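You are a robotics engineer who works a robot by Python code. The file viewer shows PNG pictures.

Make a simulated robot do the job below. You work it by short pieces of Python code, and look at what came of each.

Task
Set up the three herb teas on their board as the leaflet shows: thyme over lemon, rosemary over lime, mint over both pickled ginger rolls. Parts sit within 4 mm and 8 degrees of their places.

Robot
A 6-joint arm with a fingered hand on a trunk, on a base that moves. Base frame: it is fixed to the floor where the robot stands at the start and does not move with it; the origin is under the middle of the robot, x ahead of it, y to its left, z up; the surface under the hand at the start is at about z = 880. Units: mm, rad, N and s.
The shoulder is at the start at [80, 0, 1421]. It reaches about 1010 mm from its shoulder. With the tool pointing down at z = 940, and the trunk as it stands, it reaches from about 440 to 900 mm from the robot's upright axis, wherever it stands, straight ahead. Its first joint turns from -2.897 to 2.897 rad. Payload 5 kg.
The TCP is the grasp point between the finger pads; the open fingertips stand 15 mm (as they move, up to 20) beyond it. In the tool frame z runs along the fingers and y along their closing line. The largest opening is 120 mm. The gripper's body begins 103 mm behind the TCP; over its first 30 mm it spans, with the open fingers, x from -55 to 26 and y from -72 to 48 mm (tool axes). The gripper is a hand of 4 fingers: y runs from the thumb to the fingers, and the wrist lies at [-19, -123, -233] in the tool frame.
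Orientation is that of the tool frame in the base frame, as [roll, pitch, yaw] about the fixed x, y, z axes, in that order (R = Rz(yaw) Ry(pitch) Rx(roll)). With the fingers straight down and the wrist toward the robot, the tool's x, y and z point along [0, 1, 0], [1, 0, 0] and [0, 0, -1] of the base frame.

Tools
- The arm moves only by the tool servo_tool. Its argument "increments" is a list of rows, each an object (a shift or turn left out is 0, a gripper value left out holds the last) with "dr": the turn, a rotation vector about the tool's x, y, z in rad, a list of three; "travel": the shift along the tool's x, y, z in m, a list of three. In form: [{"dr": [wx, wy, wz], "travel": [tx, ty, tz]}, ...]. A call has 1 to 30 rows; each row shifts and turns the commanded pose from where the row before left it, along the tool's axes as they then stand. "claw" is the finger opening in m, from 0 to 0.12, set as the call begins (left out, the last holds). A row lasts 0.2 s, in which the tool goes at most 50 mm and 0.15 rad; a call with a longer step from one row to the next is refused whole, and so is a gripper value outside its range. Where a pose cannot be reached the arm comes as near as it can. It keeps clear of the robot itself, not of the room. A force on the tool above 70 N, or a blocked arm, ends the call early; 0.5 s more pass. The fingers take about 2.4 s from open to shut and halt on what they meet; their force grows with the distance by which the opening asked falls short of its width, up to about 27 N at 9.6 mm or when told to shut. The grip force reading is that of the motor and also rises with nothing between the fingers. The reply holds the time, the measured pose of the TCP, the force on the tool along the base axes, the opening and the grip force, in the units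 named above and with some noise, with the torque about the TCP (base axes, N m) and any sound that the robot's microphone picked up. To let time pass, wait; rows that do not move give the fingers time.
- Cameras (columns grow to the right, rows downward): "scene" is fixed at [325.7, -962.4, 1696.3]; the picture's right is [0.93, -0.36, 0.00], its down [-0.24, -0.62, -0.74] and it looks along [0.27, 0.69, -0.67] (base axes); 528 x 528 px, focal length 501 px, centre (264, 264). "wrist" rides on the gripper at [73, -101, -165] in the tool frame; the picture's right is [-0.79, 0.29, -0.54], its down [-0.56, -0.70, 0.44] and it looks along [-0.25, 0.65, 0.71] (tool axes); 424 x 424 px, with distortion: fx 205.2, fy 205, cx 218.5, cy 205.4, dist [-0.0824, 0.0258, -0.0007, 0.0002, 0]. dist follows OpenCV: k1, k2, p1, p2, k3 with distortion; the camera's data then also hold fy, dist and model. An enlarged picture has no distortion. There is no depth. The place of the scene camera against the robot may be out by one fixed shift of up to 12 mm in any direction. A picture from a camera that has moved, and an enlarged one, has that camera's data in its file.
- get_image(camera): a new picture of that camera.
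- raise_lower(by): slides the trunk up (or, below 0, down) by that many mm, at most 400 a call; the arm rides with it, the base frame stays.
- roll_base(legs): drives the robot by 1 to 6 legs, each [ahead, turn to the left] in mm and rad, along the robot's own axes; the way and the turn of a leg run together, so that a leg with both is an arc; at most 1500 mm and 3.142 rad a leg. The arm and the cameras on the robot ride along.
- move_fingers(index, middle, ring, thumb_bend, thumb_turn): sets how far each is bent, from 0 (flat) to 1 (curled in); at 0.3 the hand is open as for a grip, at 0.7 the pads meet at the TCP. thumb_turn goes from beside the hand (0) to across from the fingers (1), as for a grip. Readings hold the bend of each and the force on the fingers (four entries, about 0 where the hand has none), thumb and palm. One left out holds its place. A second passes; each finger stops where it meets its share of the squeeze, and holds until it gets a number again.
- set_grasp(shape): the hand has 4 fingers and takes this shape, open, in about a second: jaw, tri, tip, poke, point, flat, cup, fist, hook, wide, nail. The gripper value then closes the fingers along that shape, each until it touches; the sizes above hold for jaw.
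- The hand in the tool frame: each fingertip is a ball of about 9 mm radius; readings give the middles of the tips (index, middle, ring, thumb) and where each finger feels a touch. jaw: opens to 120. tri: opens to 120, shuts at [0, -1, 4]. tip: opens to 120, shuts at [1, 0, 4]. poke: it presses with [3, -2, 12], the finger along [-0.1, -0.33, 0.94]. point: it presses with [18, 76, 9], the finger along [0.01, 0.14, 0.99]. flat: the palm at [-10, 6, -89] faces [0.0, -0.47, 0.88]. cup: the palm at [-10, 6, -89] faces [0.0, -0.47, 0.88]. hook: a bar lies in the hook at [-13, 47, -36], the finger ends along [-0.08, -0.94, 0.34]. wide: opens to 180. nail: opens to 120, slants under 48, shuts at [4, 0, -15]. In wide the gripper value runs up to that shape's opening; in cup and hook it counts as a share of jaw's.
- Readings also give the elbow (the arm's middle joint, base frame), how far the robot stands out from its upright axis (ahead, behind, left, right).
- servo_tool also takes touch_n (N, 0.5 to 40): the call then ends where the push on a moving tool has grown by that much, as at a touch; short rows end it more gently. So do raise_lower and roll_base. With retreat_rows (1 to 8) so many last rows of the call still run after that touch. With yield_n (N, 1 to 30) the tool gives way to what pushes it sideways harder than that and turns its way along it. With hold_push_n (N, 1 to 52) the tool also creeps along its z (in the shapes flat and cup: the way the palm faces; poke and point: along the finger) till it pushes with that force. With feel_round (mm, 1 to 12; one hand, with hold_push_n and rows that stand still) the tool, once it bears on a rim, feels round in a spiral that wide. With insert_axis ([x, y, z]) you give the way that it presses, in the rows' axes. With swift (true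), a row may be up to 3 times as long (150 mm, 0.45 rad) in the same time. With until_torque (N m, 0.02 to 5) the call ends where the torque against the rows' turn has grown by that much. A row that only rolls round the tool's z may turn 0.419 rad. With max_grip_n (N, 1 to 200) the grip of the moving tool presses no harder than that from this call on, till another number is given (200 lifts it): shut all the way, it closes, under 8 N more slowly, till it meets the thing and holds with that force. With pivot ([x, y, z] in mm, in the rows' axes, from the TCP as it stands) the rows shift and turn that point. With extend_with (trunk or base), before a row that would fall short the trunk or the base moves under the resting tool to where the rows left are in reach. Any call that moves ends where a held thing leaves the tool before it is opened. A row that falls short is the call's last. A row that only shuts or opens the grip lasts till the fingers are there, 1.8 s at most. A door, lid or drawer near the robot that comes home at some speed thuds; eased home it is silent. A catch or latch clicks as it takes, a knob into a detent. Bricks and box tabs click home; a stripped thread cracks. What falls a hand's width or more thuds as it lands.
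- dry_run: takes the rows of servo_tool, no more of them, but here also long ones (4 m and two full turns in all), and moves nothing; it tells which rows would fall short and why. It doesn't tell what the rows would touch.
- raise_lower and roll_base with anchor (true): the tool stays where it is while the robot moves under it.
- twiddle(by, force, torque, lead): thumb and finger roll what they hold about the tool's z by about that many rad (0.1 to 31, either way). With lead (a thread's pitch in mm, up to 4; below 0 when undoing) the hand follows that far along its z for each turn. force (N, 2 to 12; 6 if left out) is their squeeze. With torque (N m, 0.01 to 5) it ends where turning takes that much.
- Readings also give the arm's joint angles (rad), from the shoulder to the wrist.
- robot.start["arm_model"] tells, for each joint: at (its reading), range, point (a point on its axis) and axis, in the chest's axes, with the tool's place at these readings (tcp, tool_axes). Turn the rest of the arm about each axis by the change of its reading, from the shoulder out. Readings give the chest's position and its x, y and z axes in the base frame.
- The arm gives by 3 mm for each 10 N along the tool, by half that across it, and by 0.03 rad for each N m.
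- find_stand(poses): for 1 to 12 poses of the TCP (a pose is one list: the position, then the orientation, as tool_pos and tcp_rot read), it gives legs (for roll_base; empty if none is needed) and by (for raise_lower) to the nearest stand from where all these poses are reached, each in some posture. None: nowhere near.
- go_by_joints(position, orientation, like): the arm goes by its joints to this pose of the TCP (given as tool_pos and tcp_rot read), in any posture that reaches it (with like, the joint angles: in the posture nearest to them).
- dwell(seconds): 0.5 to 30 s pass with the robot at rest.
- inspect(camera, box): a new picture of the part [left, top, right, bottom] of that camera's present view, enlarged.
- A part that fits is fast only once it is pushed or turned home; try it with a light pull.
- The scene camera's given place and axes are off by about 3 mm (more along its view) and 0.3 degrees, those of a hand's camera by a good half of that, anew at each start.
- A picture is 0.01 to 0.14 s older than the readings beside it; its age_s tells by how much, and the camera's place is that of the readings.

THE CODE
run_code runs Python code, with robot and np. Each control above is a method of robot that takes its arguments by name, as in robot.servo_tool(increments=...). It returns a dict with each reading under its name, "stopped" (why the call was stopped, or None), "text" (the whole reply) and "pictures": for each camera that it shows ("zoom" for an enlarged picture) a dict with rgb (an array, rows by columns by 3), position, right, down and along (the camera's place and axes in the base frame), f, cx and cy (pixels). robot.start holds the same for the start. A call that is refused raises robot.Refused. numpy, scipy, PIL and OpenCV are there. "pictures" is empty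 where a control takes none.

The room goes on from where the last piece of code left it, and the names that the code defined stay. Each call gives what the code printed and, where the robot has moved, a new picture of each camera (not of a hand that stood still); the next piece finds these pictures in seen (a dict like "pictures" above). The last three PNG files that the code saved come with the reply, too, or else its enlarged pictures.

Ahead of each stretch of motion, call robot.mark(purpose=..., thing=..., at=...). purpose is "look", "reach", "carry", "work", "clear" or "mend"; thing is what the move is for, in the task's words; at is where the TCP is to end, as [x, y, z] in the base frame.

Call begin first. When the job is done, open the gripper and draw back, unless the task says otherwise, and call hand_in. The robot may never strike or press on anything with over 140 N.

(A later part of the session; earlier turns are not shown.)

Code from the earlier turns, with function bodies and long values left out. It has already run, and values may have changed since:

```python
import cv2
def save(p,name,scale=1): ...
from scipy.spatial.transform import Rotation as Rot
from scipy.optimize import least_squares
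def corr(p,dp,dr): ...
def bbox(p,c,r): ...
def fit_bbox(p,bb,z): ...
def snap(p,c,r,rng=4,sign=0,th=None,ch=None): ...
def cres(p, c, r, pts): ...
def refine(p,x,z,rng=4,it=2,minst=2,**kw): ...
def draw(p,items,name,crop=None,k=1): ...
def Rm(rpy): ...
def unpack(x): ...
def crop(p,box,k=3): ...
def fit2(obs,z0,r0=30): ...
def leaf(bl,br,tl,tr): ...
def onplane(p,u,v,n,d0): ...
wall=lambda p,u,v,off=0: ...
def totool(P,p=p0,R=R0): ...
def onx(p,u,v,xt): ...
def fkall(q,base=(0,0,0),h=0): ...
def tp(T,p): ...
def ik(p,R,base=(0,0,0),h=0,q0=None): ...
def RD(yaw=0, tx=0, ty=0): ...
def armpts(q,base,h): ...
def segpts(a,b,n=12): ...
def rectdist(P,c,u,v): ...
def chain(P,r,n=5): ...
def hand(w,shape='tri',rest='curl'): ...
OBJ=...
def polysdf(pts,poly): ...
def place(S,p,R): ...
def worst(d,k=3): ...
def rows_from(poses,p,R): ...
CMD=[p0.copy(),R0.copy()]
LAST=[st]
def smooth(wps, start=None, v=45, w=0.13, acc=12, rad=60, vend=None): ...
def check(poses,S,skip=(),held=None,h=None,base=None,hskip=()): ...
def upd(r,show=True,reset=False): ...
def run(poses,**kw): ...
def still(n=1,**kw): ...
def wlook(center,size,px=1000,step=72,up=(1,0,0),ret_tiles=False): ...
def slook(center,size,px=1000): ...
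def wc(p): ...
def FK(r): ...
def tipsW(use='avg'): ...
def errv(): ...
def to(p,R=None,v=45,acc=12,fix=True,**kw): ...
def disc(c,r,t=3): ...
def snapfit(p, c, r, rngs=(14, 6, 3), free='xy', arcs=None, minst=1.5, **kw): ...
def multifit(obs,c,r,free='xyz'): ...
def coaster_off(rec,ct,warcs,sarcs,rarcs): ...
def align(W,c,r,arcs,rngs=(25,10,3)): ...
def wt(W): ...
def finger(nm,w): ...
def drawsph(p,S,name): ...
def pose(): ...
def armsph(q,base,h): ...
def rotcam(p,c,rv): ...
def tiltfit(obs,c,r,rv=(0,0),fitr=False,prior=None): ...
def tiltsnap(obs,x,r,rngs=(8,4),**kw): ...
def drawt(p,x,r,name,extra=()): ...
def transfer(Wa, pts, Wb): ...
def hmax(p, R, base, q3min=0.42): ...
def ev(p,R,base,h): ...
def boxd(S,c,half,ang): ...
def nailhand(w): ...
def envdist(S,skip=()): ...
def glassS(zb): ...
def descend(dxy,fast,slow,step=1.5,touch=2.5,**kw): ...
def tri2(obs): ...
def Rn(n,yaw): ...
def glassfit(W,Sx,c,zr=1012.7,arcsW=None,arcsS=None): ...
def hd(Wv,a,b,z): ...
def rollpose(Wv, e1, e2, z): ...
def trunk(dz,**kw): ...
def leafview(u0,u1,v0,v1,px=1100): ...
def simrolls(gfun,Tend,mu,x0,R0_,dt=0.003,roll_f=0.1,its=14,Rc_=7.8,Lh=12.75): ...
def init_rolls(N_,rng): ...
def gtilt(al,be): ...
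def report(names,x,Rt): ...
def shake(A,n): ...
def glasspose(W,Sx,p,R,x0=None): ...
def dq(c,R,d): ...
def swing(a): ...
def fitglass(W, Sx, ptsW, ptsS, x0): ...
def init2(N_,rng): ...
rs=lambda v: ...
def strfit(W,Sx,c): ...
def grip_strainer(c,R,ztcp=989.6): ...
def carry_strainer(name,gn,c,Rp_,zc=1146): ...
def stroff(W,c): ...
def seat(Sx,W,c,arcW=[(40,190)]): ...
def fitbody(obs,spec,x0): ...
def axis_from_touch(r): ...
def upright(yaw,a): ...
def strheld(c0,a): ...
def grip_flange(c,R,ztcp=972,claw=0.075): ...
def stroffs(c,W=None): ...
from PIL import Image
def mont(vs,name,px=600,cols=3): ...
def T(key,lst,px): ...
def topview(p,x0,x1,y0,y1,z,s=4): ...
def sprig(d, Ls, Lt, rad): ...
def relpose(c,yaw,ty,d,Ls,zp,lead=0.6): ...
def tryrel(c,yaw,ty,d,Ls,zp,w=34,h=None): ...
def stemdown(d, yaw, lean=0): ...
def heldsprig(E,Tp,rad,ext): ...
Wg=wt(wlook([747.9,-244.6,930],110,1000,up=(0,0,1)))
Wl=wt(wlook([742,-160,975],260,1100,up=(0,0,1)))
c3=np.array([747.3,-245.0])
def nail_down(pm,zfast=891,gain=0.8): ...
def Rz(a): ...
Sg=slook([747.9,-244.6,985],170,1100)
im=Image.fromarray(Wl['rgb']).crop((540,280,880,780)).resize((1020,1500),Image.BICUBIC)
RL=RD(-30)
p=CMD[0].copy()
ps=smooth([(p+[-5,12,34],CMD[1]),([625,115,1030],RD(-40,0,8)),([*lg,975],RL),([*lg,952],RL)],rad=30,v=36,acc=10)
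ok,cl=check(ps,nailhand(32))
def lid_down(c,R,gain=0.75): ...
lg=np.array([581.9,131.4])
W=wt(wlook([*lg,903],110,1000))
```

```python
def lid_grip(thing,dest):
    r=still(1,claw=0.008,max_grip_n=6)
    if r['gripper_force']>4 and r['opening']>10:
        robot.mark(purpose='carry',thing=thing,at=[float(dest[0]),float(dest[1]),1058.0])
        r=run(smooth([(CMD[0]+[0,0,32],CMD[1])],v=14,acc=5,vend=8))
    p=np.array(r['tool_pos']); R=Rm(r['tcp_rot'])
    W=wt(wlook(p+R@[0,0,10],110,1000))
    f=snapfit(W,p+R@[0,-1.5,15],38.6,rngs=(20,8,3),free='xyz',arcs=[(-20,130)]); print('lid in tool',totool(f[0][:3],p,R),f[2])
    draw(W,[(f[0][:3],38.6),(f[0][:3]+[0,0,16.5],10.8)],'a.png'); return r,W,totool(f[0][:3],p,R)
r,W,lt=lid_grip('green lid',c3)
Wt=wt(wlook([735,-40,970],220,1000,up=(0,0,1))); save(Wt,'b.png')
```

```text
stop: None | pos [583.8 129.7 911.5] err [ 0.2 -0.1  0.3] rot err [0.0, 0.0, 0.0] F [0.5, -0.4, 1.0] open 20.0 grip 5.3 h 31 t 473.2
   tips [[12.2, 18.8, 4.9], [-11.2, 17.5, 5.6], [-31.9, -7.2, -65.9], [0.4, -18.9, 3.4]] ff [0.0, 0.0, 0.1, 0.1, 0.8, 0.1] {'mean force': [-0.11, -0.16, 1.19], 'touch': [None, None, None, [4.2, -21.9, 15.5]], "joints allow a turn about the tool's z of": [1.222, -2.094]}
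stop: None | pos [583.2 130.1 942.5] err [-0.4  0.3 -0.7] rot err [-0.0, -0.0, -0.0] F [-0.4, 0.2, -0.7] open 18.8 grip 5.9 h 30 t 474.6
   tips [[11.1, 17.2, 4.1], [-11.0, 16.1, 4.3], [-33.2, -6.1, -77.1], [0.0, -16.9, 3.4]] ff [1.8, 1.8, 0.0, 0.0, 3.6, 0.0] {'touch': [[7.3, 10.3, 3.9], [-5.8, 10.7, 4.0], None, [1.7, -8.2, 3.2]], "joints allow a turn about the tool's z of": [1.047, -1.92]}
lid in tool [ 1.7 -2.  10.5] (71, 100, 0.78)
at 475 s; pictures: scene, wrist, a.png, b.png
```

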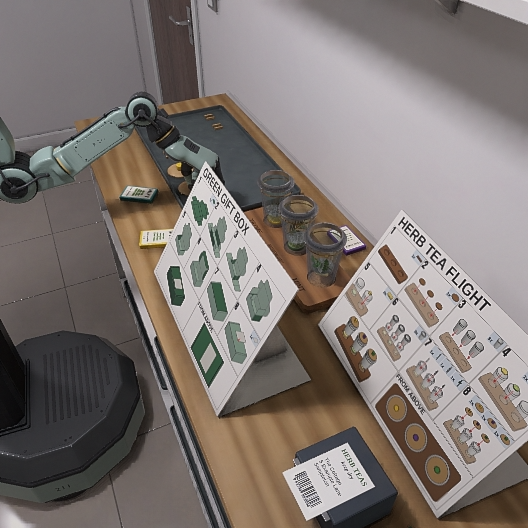

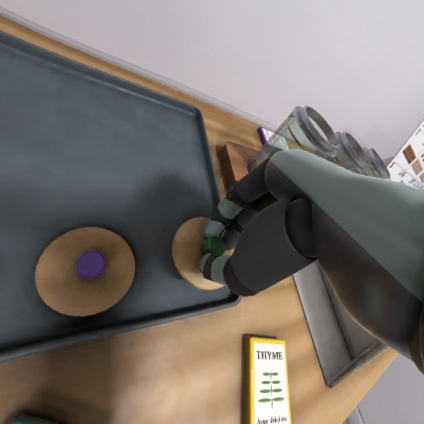

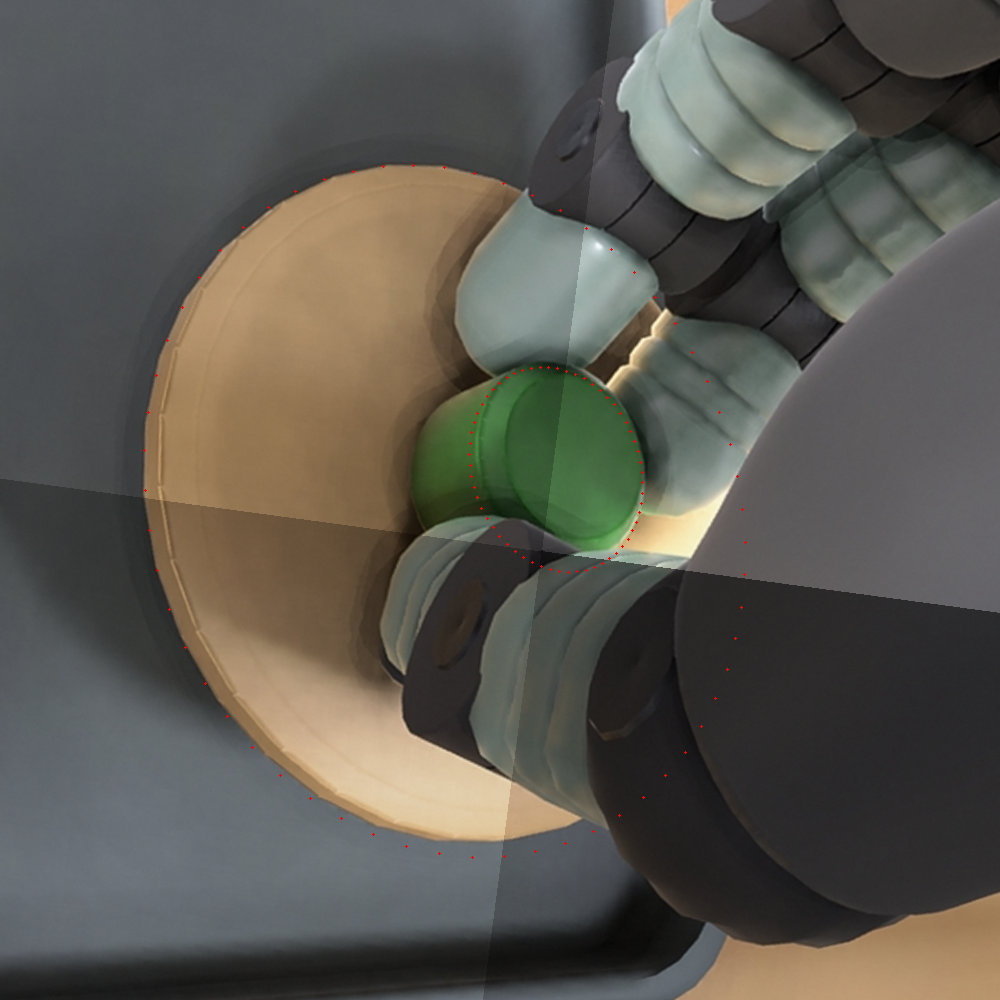

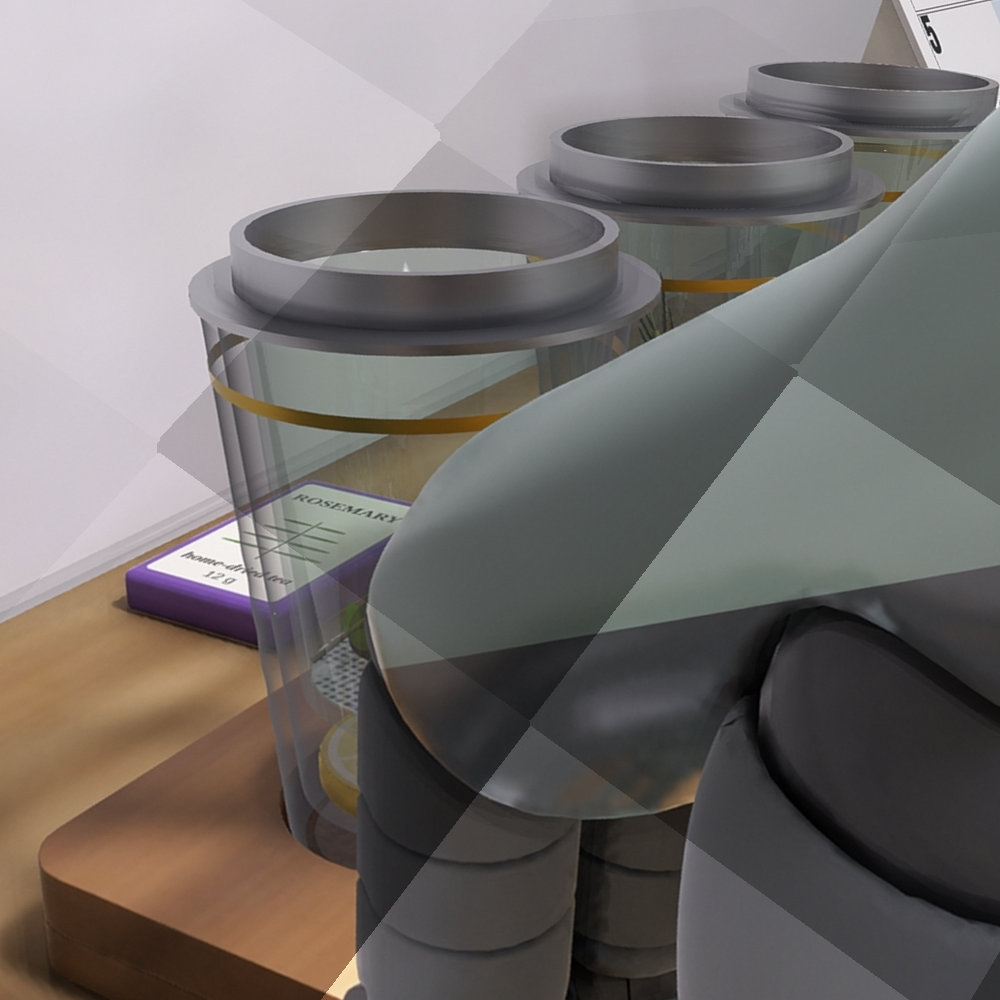

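```python
LT=np.array([0.2,1.5,15.5])
HLID=np.array([[LT[0]+rr*np.cos(t),LT[1]+rr*np.sin(t),z,3] for rr,z in ((36,18.5),(30,21.5),(15,21.5)) for t in np.linspace(0,2*np.pi,20,endpoint=False)])
def lid_carry(nm,c,R,via,z=1072):
    OBJ.pop(nm,None); T=np.r_[np.array(c)-(R@LT)[:2],z]; p=CMD[0].copy()
    ps=smooth([(np.array(v,float),R) for v in via]+[(T+[0,8,18],R),(T,R)],rad=30,v=46,acc=11)
    ok,cl=check(ps,hand(20,'tri'),held=HLID)
    if ok and cl>4:
        r=run(ps); return r
def lid_look(c,zc=1038.5):
    p=np.array(LAST[0]['tool_pos']); R=Rm(LAST[0]['tcp_rot']); L=p+R@LT
    W=wt(wlook(L-[0,0,10],130,1000)); Sx=slook(L-[0,0,8],140,1000)
    draw(W,[(L,38.6),(np.r_[c,zc-1.5],37.2),(np.r_[c,zc-12],45)],'a.png'); draw(Sx,[(L+[0,0,1.5],38.6),(np.r_[c,zc],37.2),(np.r_[c,zc-10.6],45)],'b.png'); print('lid',L); return W,Sx
s3=np.array([746.0,-246.6])
r=lid_carry('lg',s3,RL,[(595,120,1010),(665,30,1092)])
if r is not None: W,Sx=lid_look(s3,1040)
```

```text
rows 15 ikerr 0.0 q3min 0.98 q5max 1.73 dq 0.16 [('held-I3', 9.7), ('held-G3', 22.3), ('I3', 22.5), ('held-trayedge', 24.9)]
stop: None | pos [ 745.7 -243.2 1074. ] err [1.1 2.8 2. ] rot err [0.1, 0.05, 0.05] F [-0.2, 0.1, -0.3] open 19.3 grip 6.0 h 31 t 478.4
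   tips [[11.1, 17.2, 4.1], [-11.0, 16.1, 4.3], [-32.5, -5.0, -77.6], [0.0, -16.9, 3.4]] ff [1.9, 1.8, 0.0, 0.0, 3.4, 0.1] {'touch': [[7.0, 11.1, 3.6], [-6.0, 10.2, 3.4], None, [2.1, -9.5, 2.9]], "joints allow a turn about the tool's z of": [1.047, -0.698]}
lid [ 747.1 -243.7 1058.5]
at 478 s; pictures: scene, wrist, a.png, b.png
```

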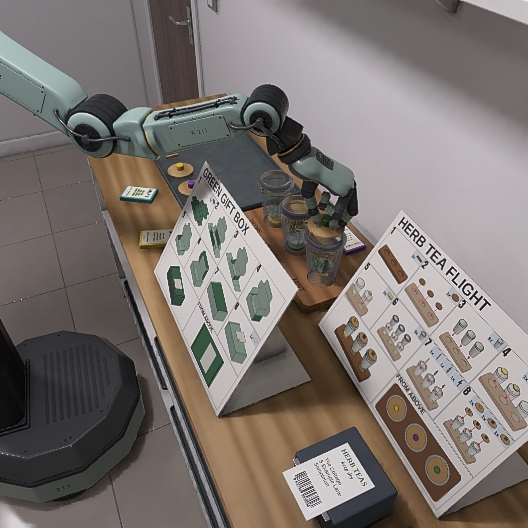

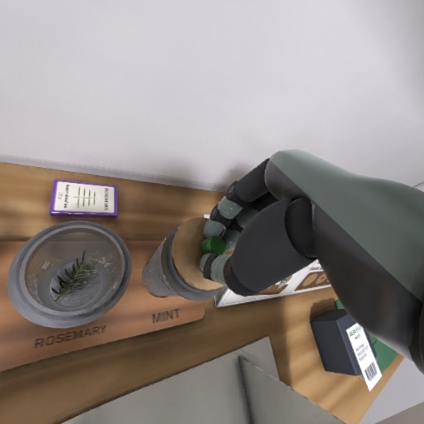

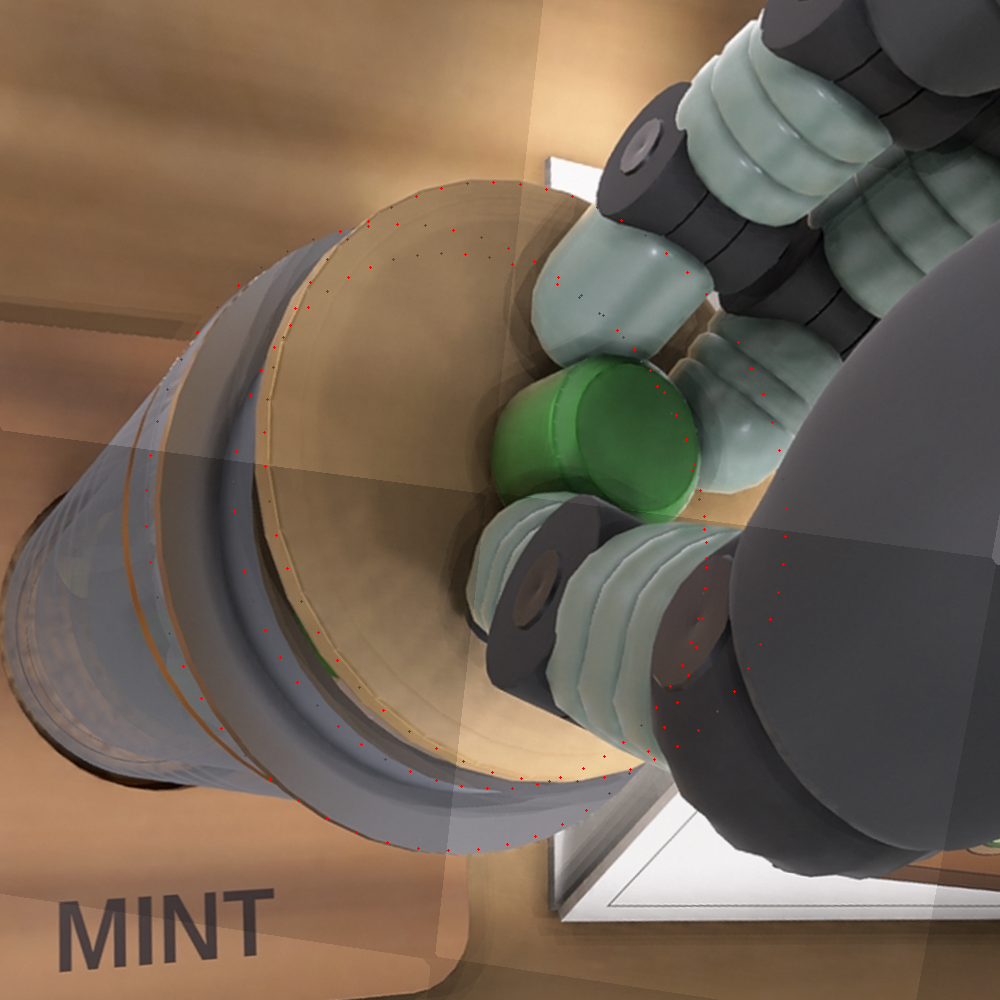

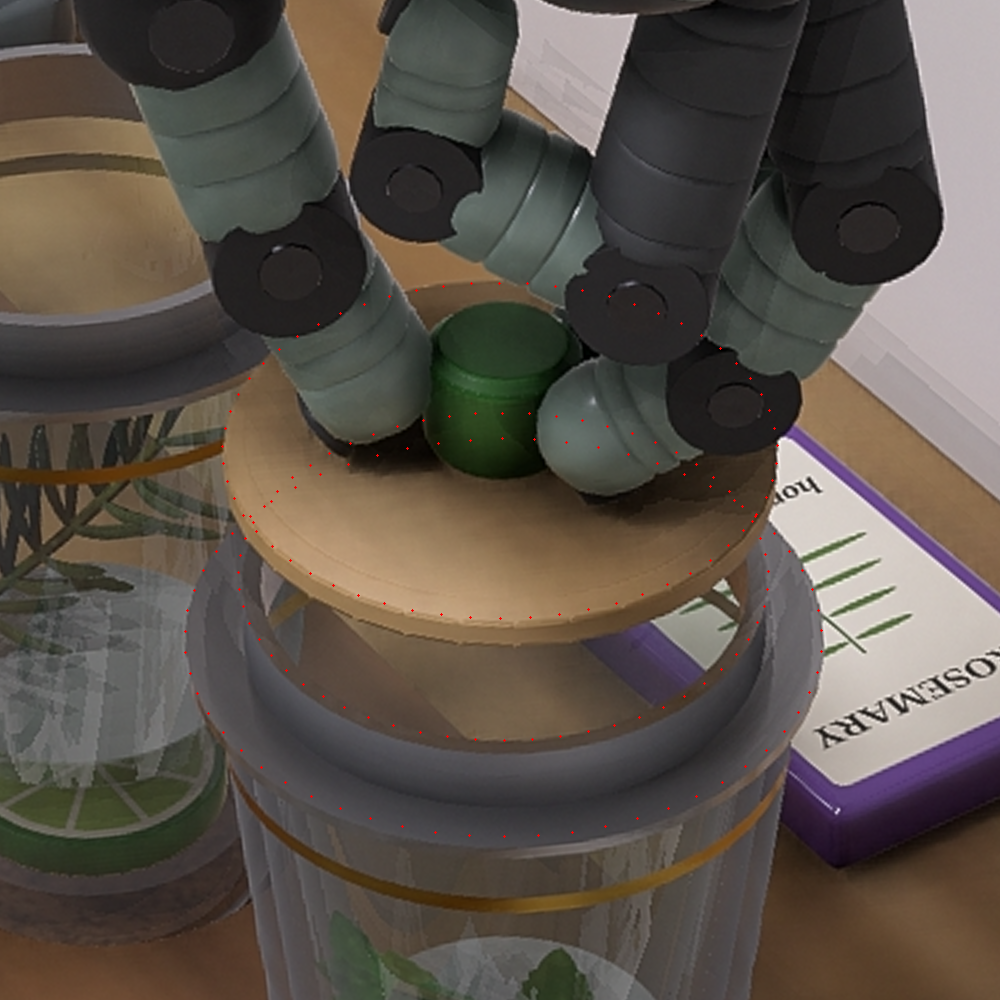

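```python
r=descend([-0.3,-1.8],8,12,step=1.5,touch=1.5)
W,Sx=lid_look(s3,1040)
```

```text
stop: stopped in row 7: the force on the tool changed by as much as was asked; the commanded pose now lies on the row's line, as far along as the tool got | pos [ 744.1 -246.2 1057.2] err [0. 0. 0.] rot err [0.0, 0.0, 0.0] F [0.2, -0.1, 0.0] open 17.0 grip 4.4 h 30 t 480.4
   tips [[12.0, 18.1, 4.1], [-10.8, 14.9, 3.9], [-32.8, -5.4, -75.2], [0.0, -16.9, 3.4]] ff [1.4, 1.8, 0.1, 0.1, 2.8, 0.0] {'touch': [[8.4, 10.3, 4.3], [-6.3, 9.1, 4.0], None, [1.2, -9.3, 2.3]], "joints allow a turn about the tool's z of": [1.047, -0.698], 'stopped in row 7': "the force on the tool changed by as much as was asked; the commanded pose now lies on the row's line, as far along as the tool got"}
lid [ 745.5 -246.7 1041.7]
at 480 s; pictures: scene, wrist, a.png, b.png
```

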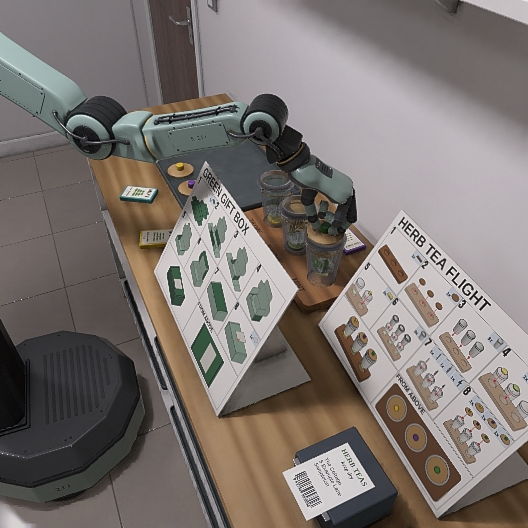

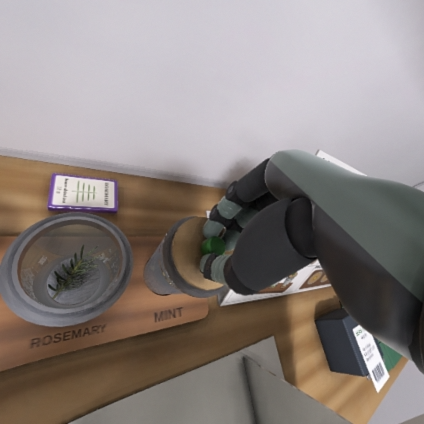

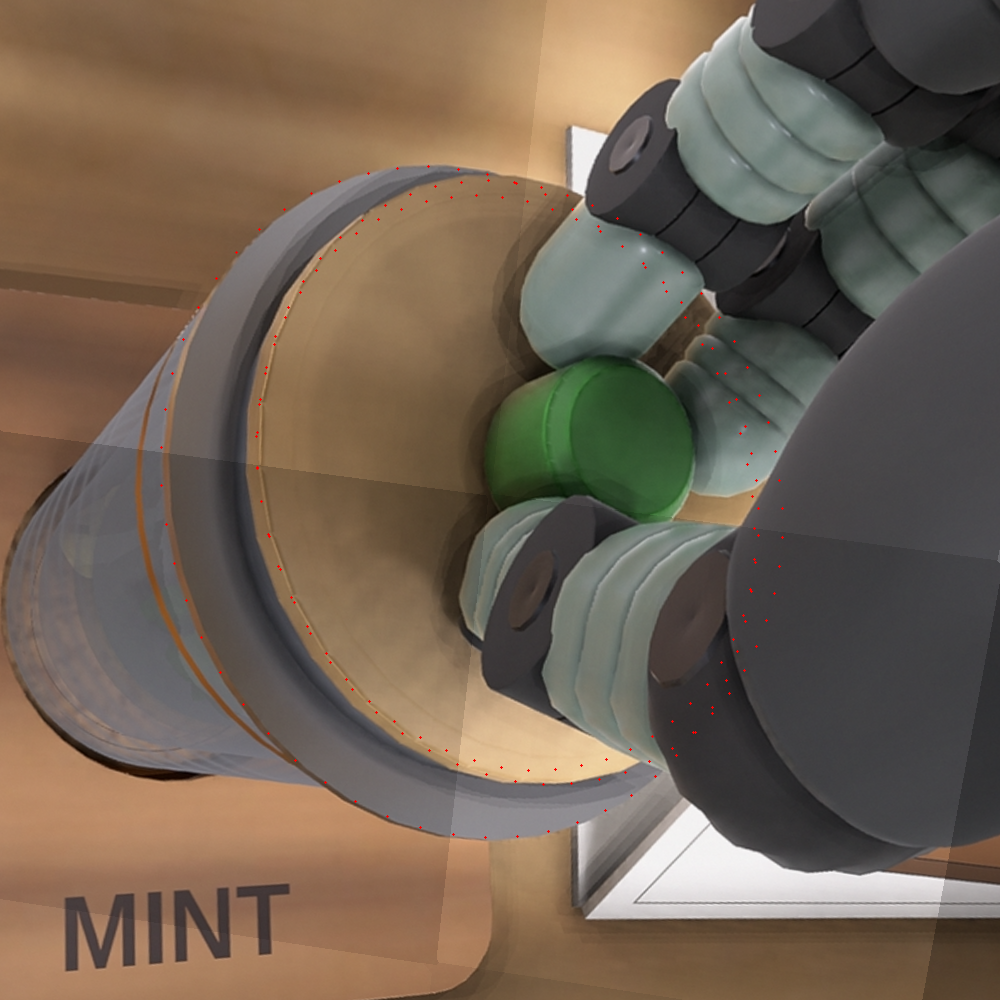

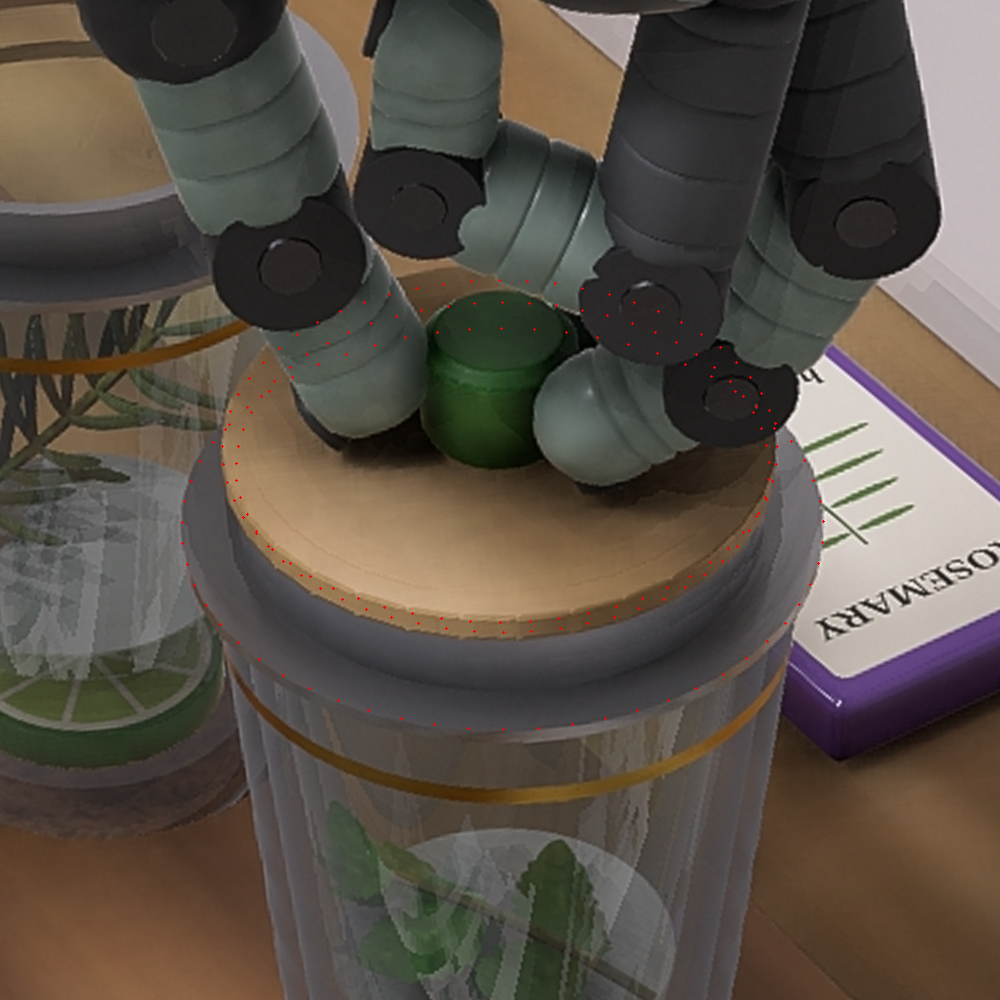

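```python
def ringfit(c,zc=1038.5,show=True):
    Sx=slook([*c,1025],140,1000)
    f=snapfit(Sx,[*c,zc-10.6],45,rngs=(22,10,4),free='xy',arcs=[(140,350)])
    g=snapfit(Sx,[*c,1011.6],41,rngs=(10,4),free='xy',arcs=[(180,310)])
    l=snapfit(Sx,[*c,zc+3.5],38.6,rngs=(20,10,4),free='xy',arcs=[(130,175),(320,350)])
    print('flange',f[::2],'ring',g[::2],'lid',l[::2])
    if show: draw(Sx,[(f[0][:3],45),(g[0][:3],41),(l[0][:3],38.6)],'b.png')
    return Sx
ringfit(s3,1039)
p0=CMD[0].copy()
r=run([(p0+[1.0,0.7,0.1],CMD[1]),(p0+[1.9,1.3,0.2],CMD[1])])
Sx=ringfit(s3,1039)
p=np.array(LAST[0]['tool_pos']); W=wt(wlook(p-[0,0,25],130,1000)); draw(W,[(np.r_[747.9,-244.8,1042],38.6),(np.r_[747.9,-244.8,1027.7],45),(np.r_[747.9,-244.8,1012],41)],'a.png')
```

```text
flange (array([ 746.4, -245.9, 1028.4,   45. ]), (89, 140, 0.75)) ring (array([ 747.2, -245.9, 1011.6,   41. ]), (82, 87, 0.48)) lid (array([ 745.8, -245.8, 1042.5,   38.6]), (28, 50, 0.77))
stop: None | pos [ 748.  -244.8 1058.6] err [2.  0.1 1.2] rot err [0.0, 0.0, 0.0] F [-0.5, 0.0, 0.5] open 17.0 grip 4.6 h 31 t 480.9
   tips [[12.0, 18.1, 4.1], [-10.8, 14.9, 3.9], [-32.8, -5.4, -75.2], [0.0, -16.9, 3.4]] ff [1.4, 1.7, 0.1, 0.0, 2.9, 0.0] {'touch': [[8.0, 10.0, 3.5], [-7.1, 9.3, 3.9], None, [0.5, -9.3, 2.7]], "joints allow a turn about the tool's z of": [1.047, -0.698]}
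flange (array([ 747.7, -243.8, 1028.4,   45. ]), (96, 140, 0.62)) ring (array([ 747.2, -246. , 1011.6,   41. ]), (83, 87, 0.55)) lid (array([ 748. , -242.6, 1042.5,   38.6]), (25, 50, 0.73))
at 481 s; pictures: scene, wrist, b.png, a.png
```

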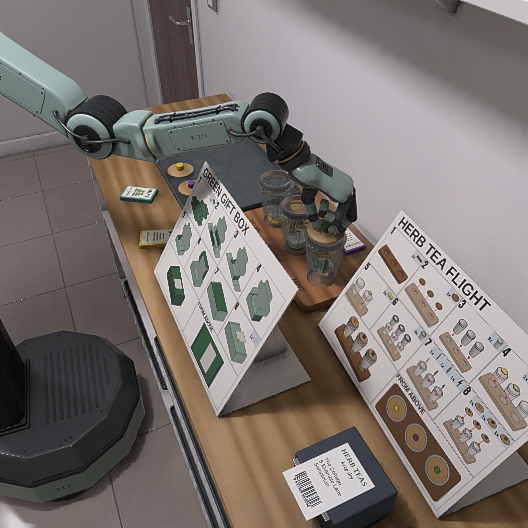

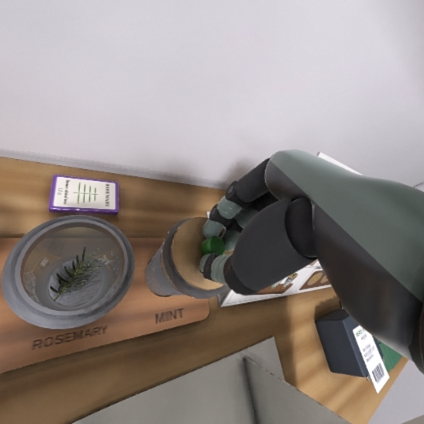

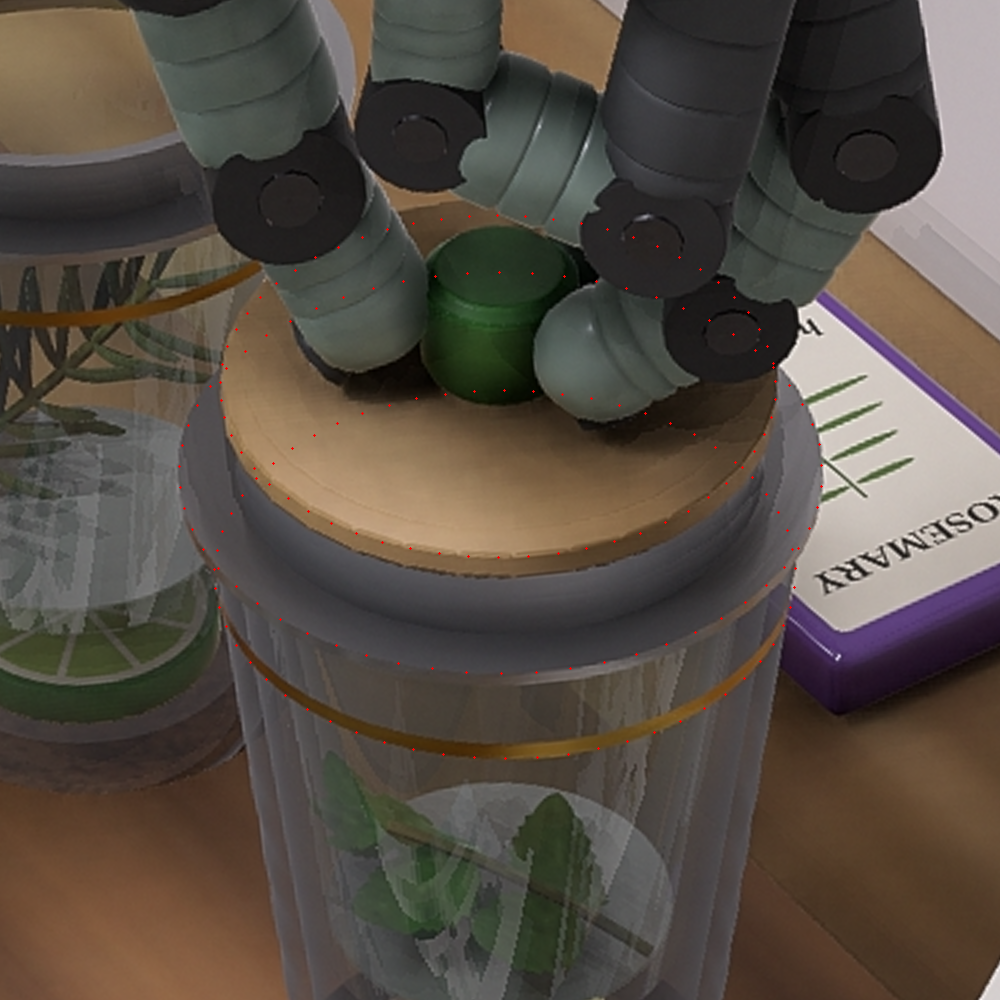

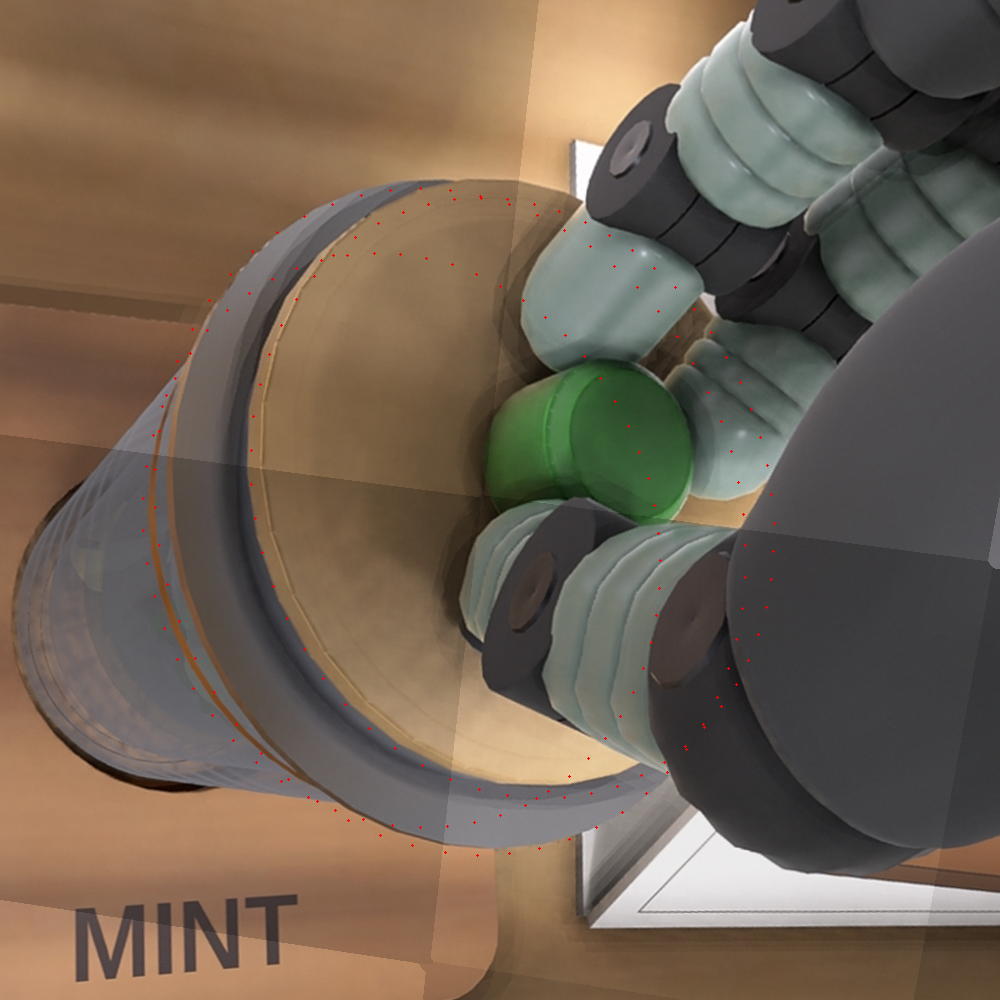

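```python
Sg2=slook([747.9,-244.6,985],170,1100)
for nm,S_ in (('before',Sg),('after',Sg2)):
    f=snapfit(S_,[749,-243,946],25.5,rngs=(16,8,3),free='xy',arcs=[(-60,130),(200,280)]); print(nm,f[::2])
draw(Sg2,[(f[0][:3],25.5)],'a.png')
S2=slook([740,-127,985],170,1100); f2=snapfit(S2,[738.5,-127,944.5],25.5,rngs=(16,8,3),free='xy',arcs=[(-60,130),(200,280)]); print('r2 floor',f2[::2]); draw(S2,[(f2[0][:3],25.5)],'b.png')
```

```text
before (array([ 748.4, -242.6,  946. ,   25.5]), (96, 181, 0.63))
after (array([ 748.5, -242.2,  946. ,   25.5]), (119, 181, 0.66))
r2 floor (array([ 737.7, -127.9,  944.5,   25.5]), (100, 181, 0.74))
at 481 s; pictures: a.png, b.png
```

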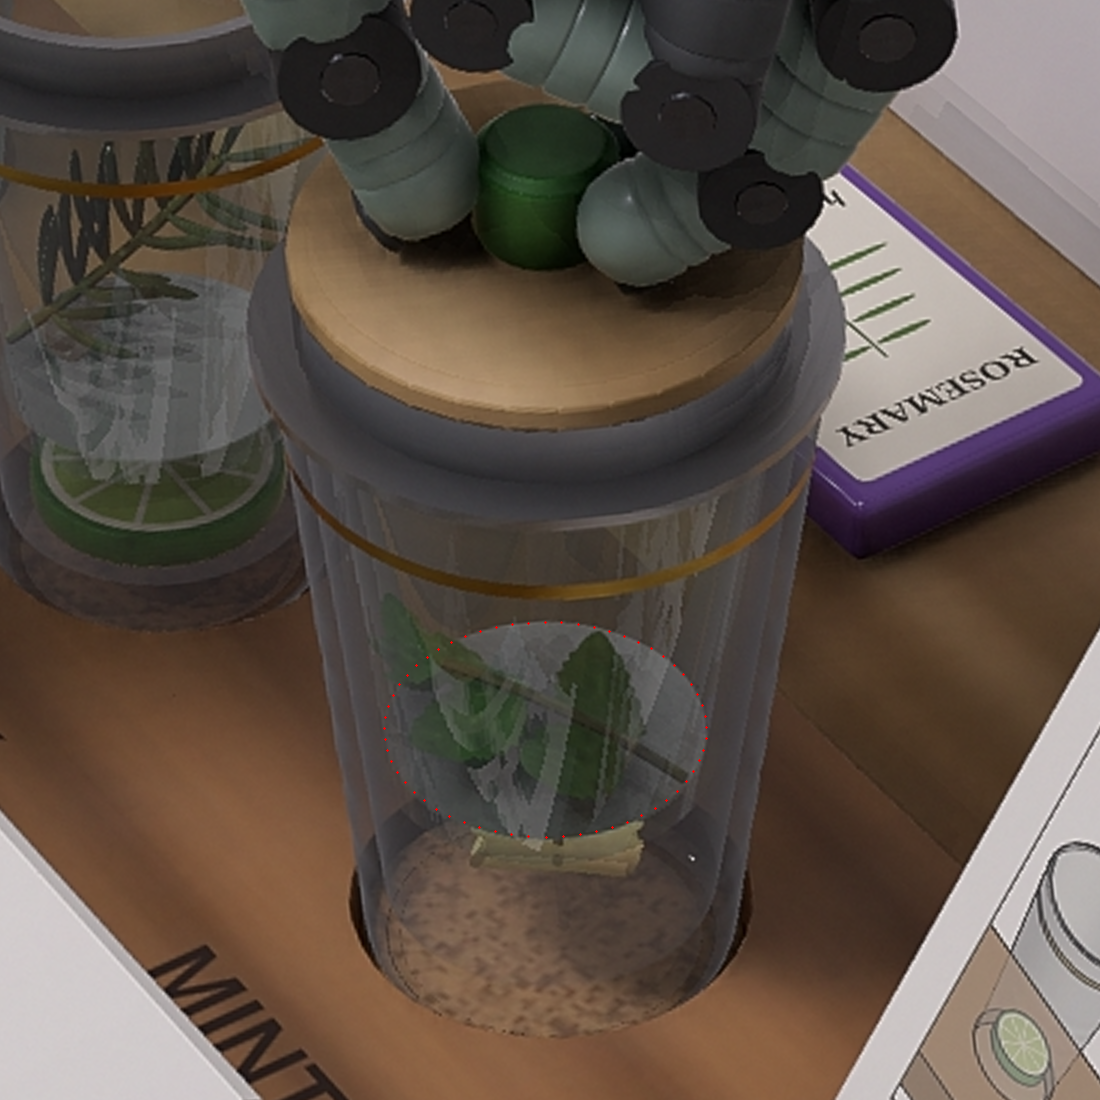

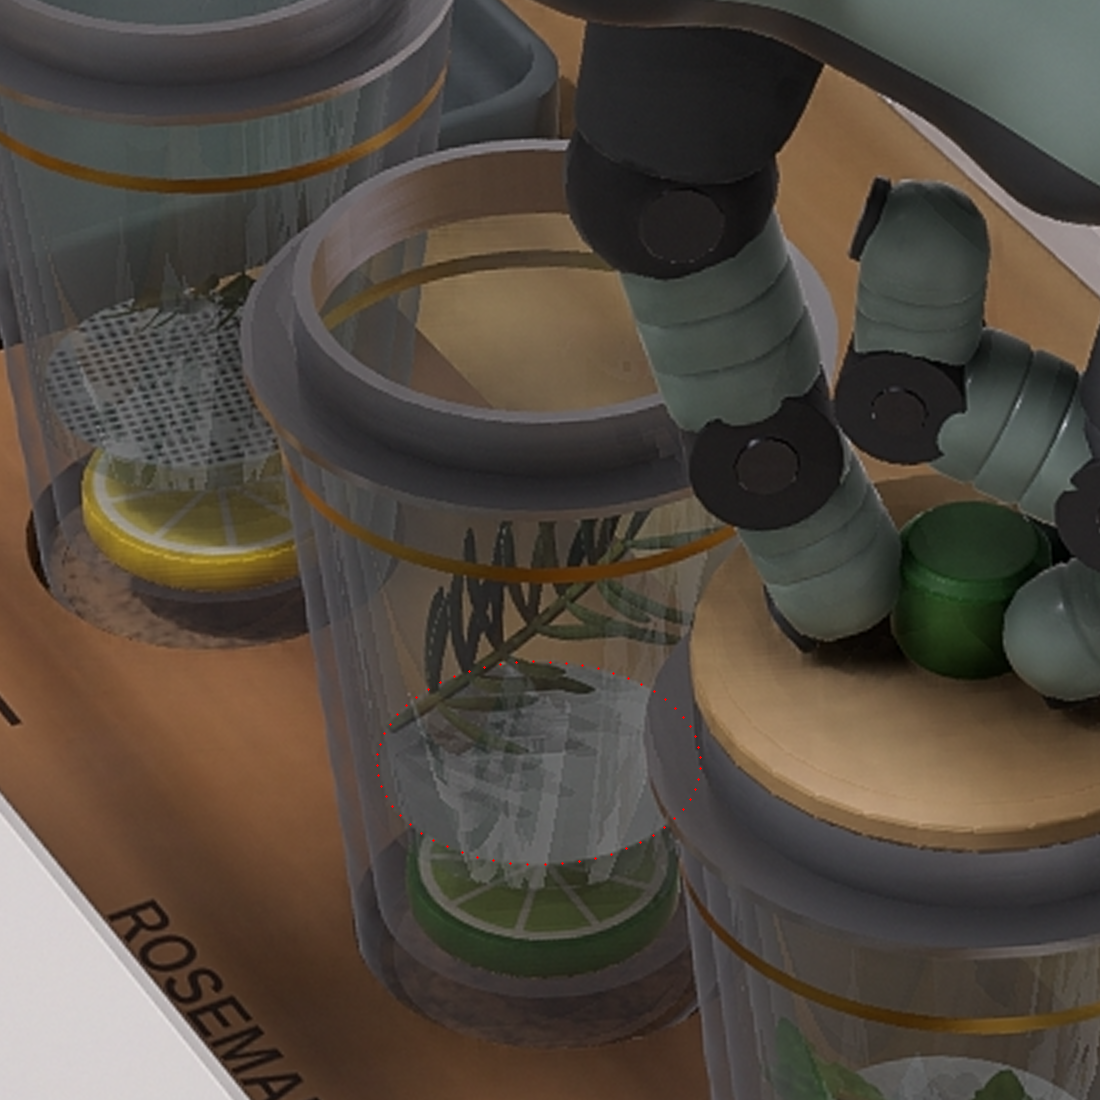

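```python
def crop(p,box,k,name=None):
    q=dict(p); x0,y0,x1,y1=box
    q['rgb']=cv2.resize(p['rgb'][y0:y1,x0:x1],None,fx=k,fy=k,interpolation=cv2.INTER_CUBIC); q['f']=p['f']*k
    for a_ in ('fx','fy'):
        if a_ in p: q[a_]=p[a_]*k
    q['cx']=(p['cx']-x0+0.5)*k-0.5; q['cy']=(p['cy']-y0+0.5)*k-0.5
    return q
A=crop(Wl,(530,285,880,450),4); B=crop(Wl,(200,185,700,430),3)
def en(p,name):
    im=p['rgb'].astype(float); lo,hi=np.percentile(im,[1,99]); Image.fromarray(np.clip((im-lo)/(hi-lo)*255,0,255).astype(np.uint8)).save(name)
en(A,'a.png'); en(B,'b.png'); print(Wl['position'])
```

```text
[615.6   6.3 993.1]
at 481 s; pictures: a.png, b.png
```

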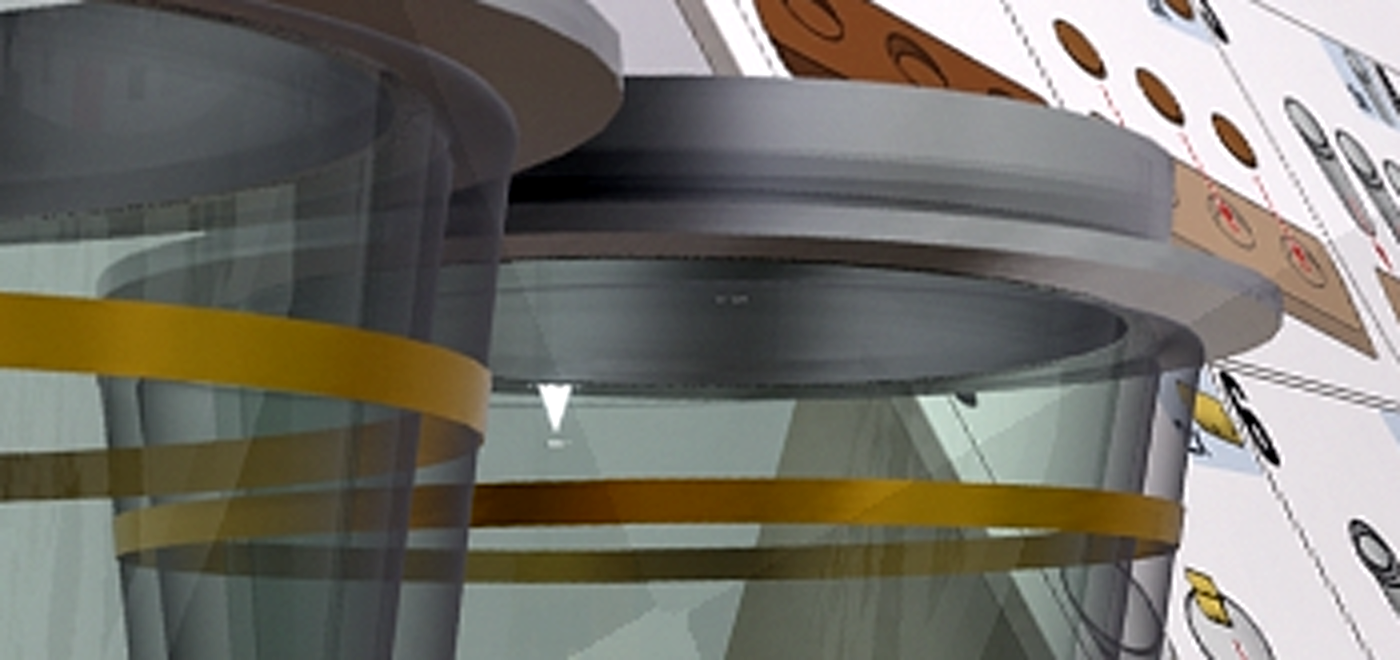

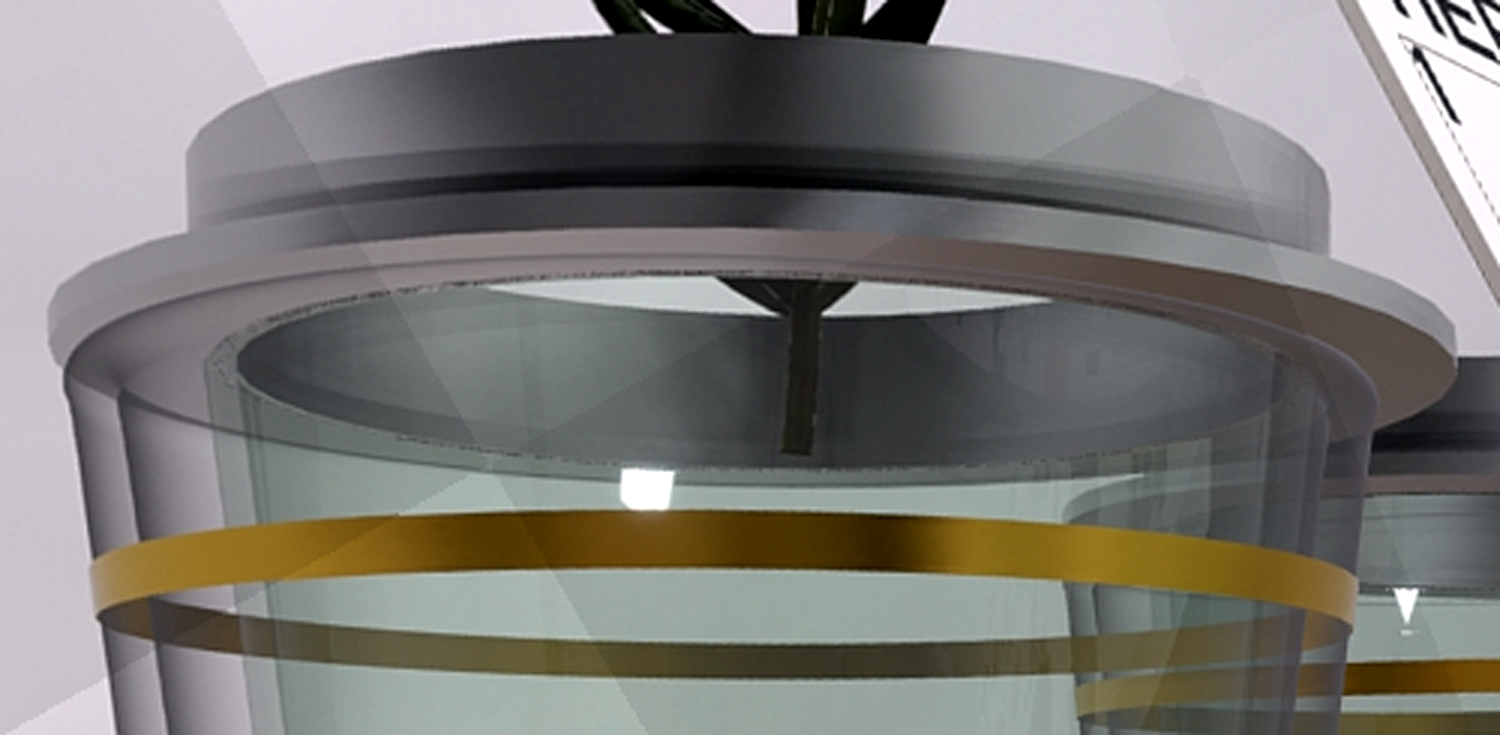

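```python
def ringalign(p,pts,c,spec):
    def f(x):
        q=dict(p); q['position']=np.array(p['position'])+x
        return np.concatenate([cres(q,np.r_[c,z],rr,np.array([u[1:] for u in pts if u[0]==k],float)) for k,(z,rr) in spec.items()]+[x*0.3])
    s=least_squares(f,np.zeros(3),loss='soft_l1'); q=dict(p); q['position']=np.array(p['position'])+s.x; print(' shift',s.x,np.abs(s.fun).mean().round(1)); return q
L=lambda k,l:[(k,*u) for u in l]
RS={'rt':(1012.7,41.05),'rb':(1009.6,40.75)}
A2=ringalign(A,L('rt',[(115,515),(500,483),(700,479),(900,482),(1100,492),(1182,503)])+L('rb',[(118,555),(500,527),(700,523),(900,525),(1100,534),(1178,543),(500,581),(700,581),(900,575)]),[0,0]+np.array([747.9,-244.6]),RS)
B2=ringalign(B,L('rt',[(90,566),(300,521),(500,512),(700,510),(900,515),(1100,528),(1300,560),(1357,582)])+L('rb',[(97,615),(300,578),(500,569),(700,568),(900,573),(1100,585),(1300,612),(1353,630),(500,672),(700,679),(900,678)]),np.array([740,-126.7]),RS)
pa=L('t',[(99,283),(200,250),(540,204),(700,203),(900,208),(1100,232),(1200,256),(1280,296)])+L('b',[(540,232),(700,231),(900,238),(1100,260),(1200,280),(1282,318),(1250,348),(1215,360)])+L('c',[(630,76),(800,80),(1000,98),(1100,120),(1170,160)])
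pb=L('t',[(50,312),(100,268),(300,213),(500,193),(700,187),(900,192),(1100,212),(1300,252),(1400,288),(1454,330)])+L('b',[(50,345),(100,305),(300,252),(500,233),(700,228),(900,232),(1100,251),(1300,291),(1400,325),(1455,365),(1400,418)])+L('c',[(187,150),(300,80),(500,44),(700,34),(900,42),(1100,66),(1250,115),(1326,175)])
SP={'t':(0,45),'b':(-2.0,45),'c':(10.4,37.2),'m':(-83.3,25.5)}
def scenepts(S_,c,zf,fc,arcs):
    g=snapfit(S_,[*c,1012.7],41.05,rngs=(8,3),free='xy',arcs=[(185,300)]); print(' scene ring',g[::2])
    q=dict(S_); q['position']=np.array(S_['position'])+np.r_[np.array(c)-g[0][:2],0]
    col=snapfit(S_,[*fc,zf+10.6],37.2,rngs=(14,6,3),free='xyz',arcs=arcs); print(' scene collar',col[::2])
    return q,L('c',col[1][::8].tolist())
q3,sp3=scenepts(Sg,[747.9,-244.6],1029.5,[746,-246.6],[(-30,150)]); fl3=snapfit(Sg,[749,-243,946],25.5,rngs=(16,8,3),free='xy',arcs=[(-60,130),(200,280)])
q2,sp2=scenepts(S2,[740,-126.7],1028,[738.4,-127.3],[(60,160)]); 
x3,r3_=fitbody([(A2,pa),(q3,sp3+L('m',fl3[1][::8].tolist()))],SP,np.r_[746,-246,1029,0,0.]); x2,r2_=fitbody([(B2,pb),(q2,sp2+L('m',f2[1][::8].tolist()))],SP,np.r_[738.4,-127.3,1028,0,0.])
for x,c_,rs in ((x3,[747.9,-244.6],r3_),(x2,[740,-126.7],r2_)):
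    Rm_=Rot.from_rotvec([x[3],x[4],0]).as_matrix()
    print('flange',x[:3]-np.r_[c_,0],'tilt',np.degrees(x[3:]),'bottom',x[:3]+Rm_@[0,0,-87]-np.r_[c_,0],'lid',x[:3]+Rm_@[0,0,12]-np.r_[c_,0],np.abs(rs).mean())
```

```text
shift [-1.3 -2.5  1.1] 1.3
 shift [-0.4 -2.7  1.3] 1.3
 scene ring (array([ 747.9, -244.6, 1012.7,   41. ]), (77, 77, 0.4))
 scene collar (array([ 755.3, -230.9, 1026.4,   37.2]), (108, 120, 0.69))
 scene ring (array([ 739.1, -126.6, 1012.7,   41. ]), (63, 77, 0.45))
 scene collar (array([ 737.7, -128.6, 1038. ,   37.2]), (65, 67, 0.37))
flange [  -1.6   -2.5 1029.1] tilt [ 2.4 -0.9] bottom [ -0.2   1.1 942.2] lid [  -1.8   -3.  1041.1] 3.0340425531914885
flange [  -0.9   -2.  1027.7] tilt [0.3 0.5] bottom [ -1.7  -1.6 940.7] lid [  -0.8   -2.1 1039.7] 2.5117647058823533
at 481 s; pictures: none, as the robot has not moved
```

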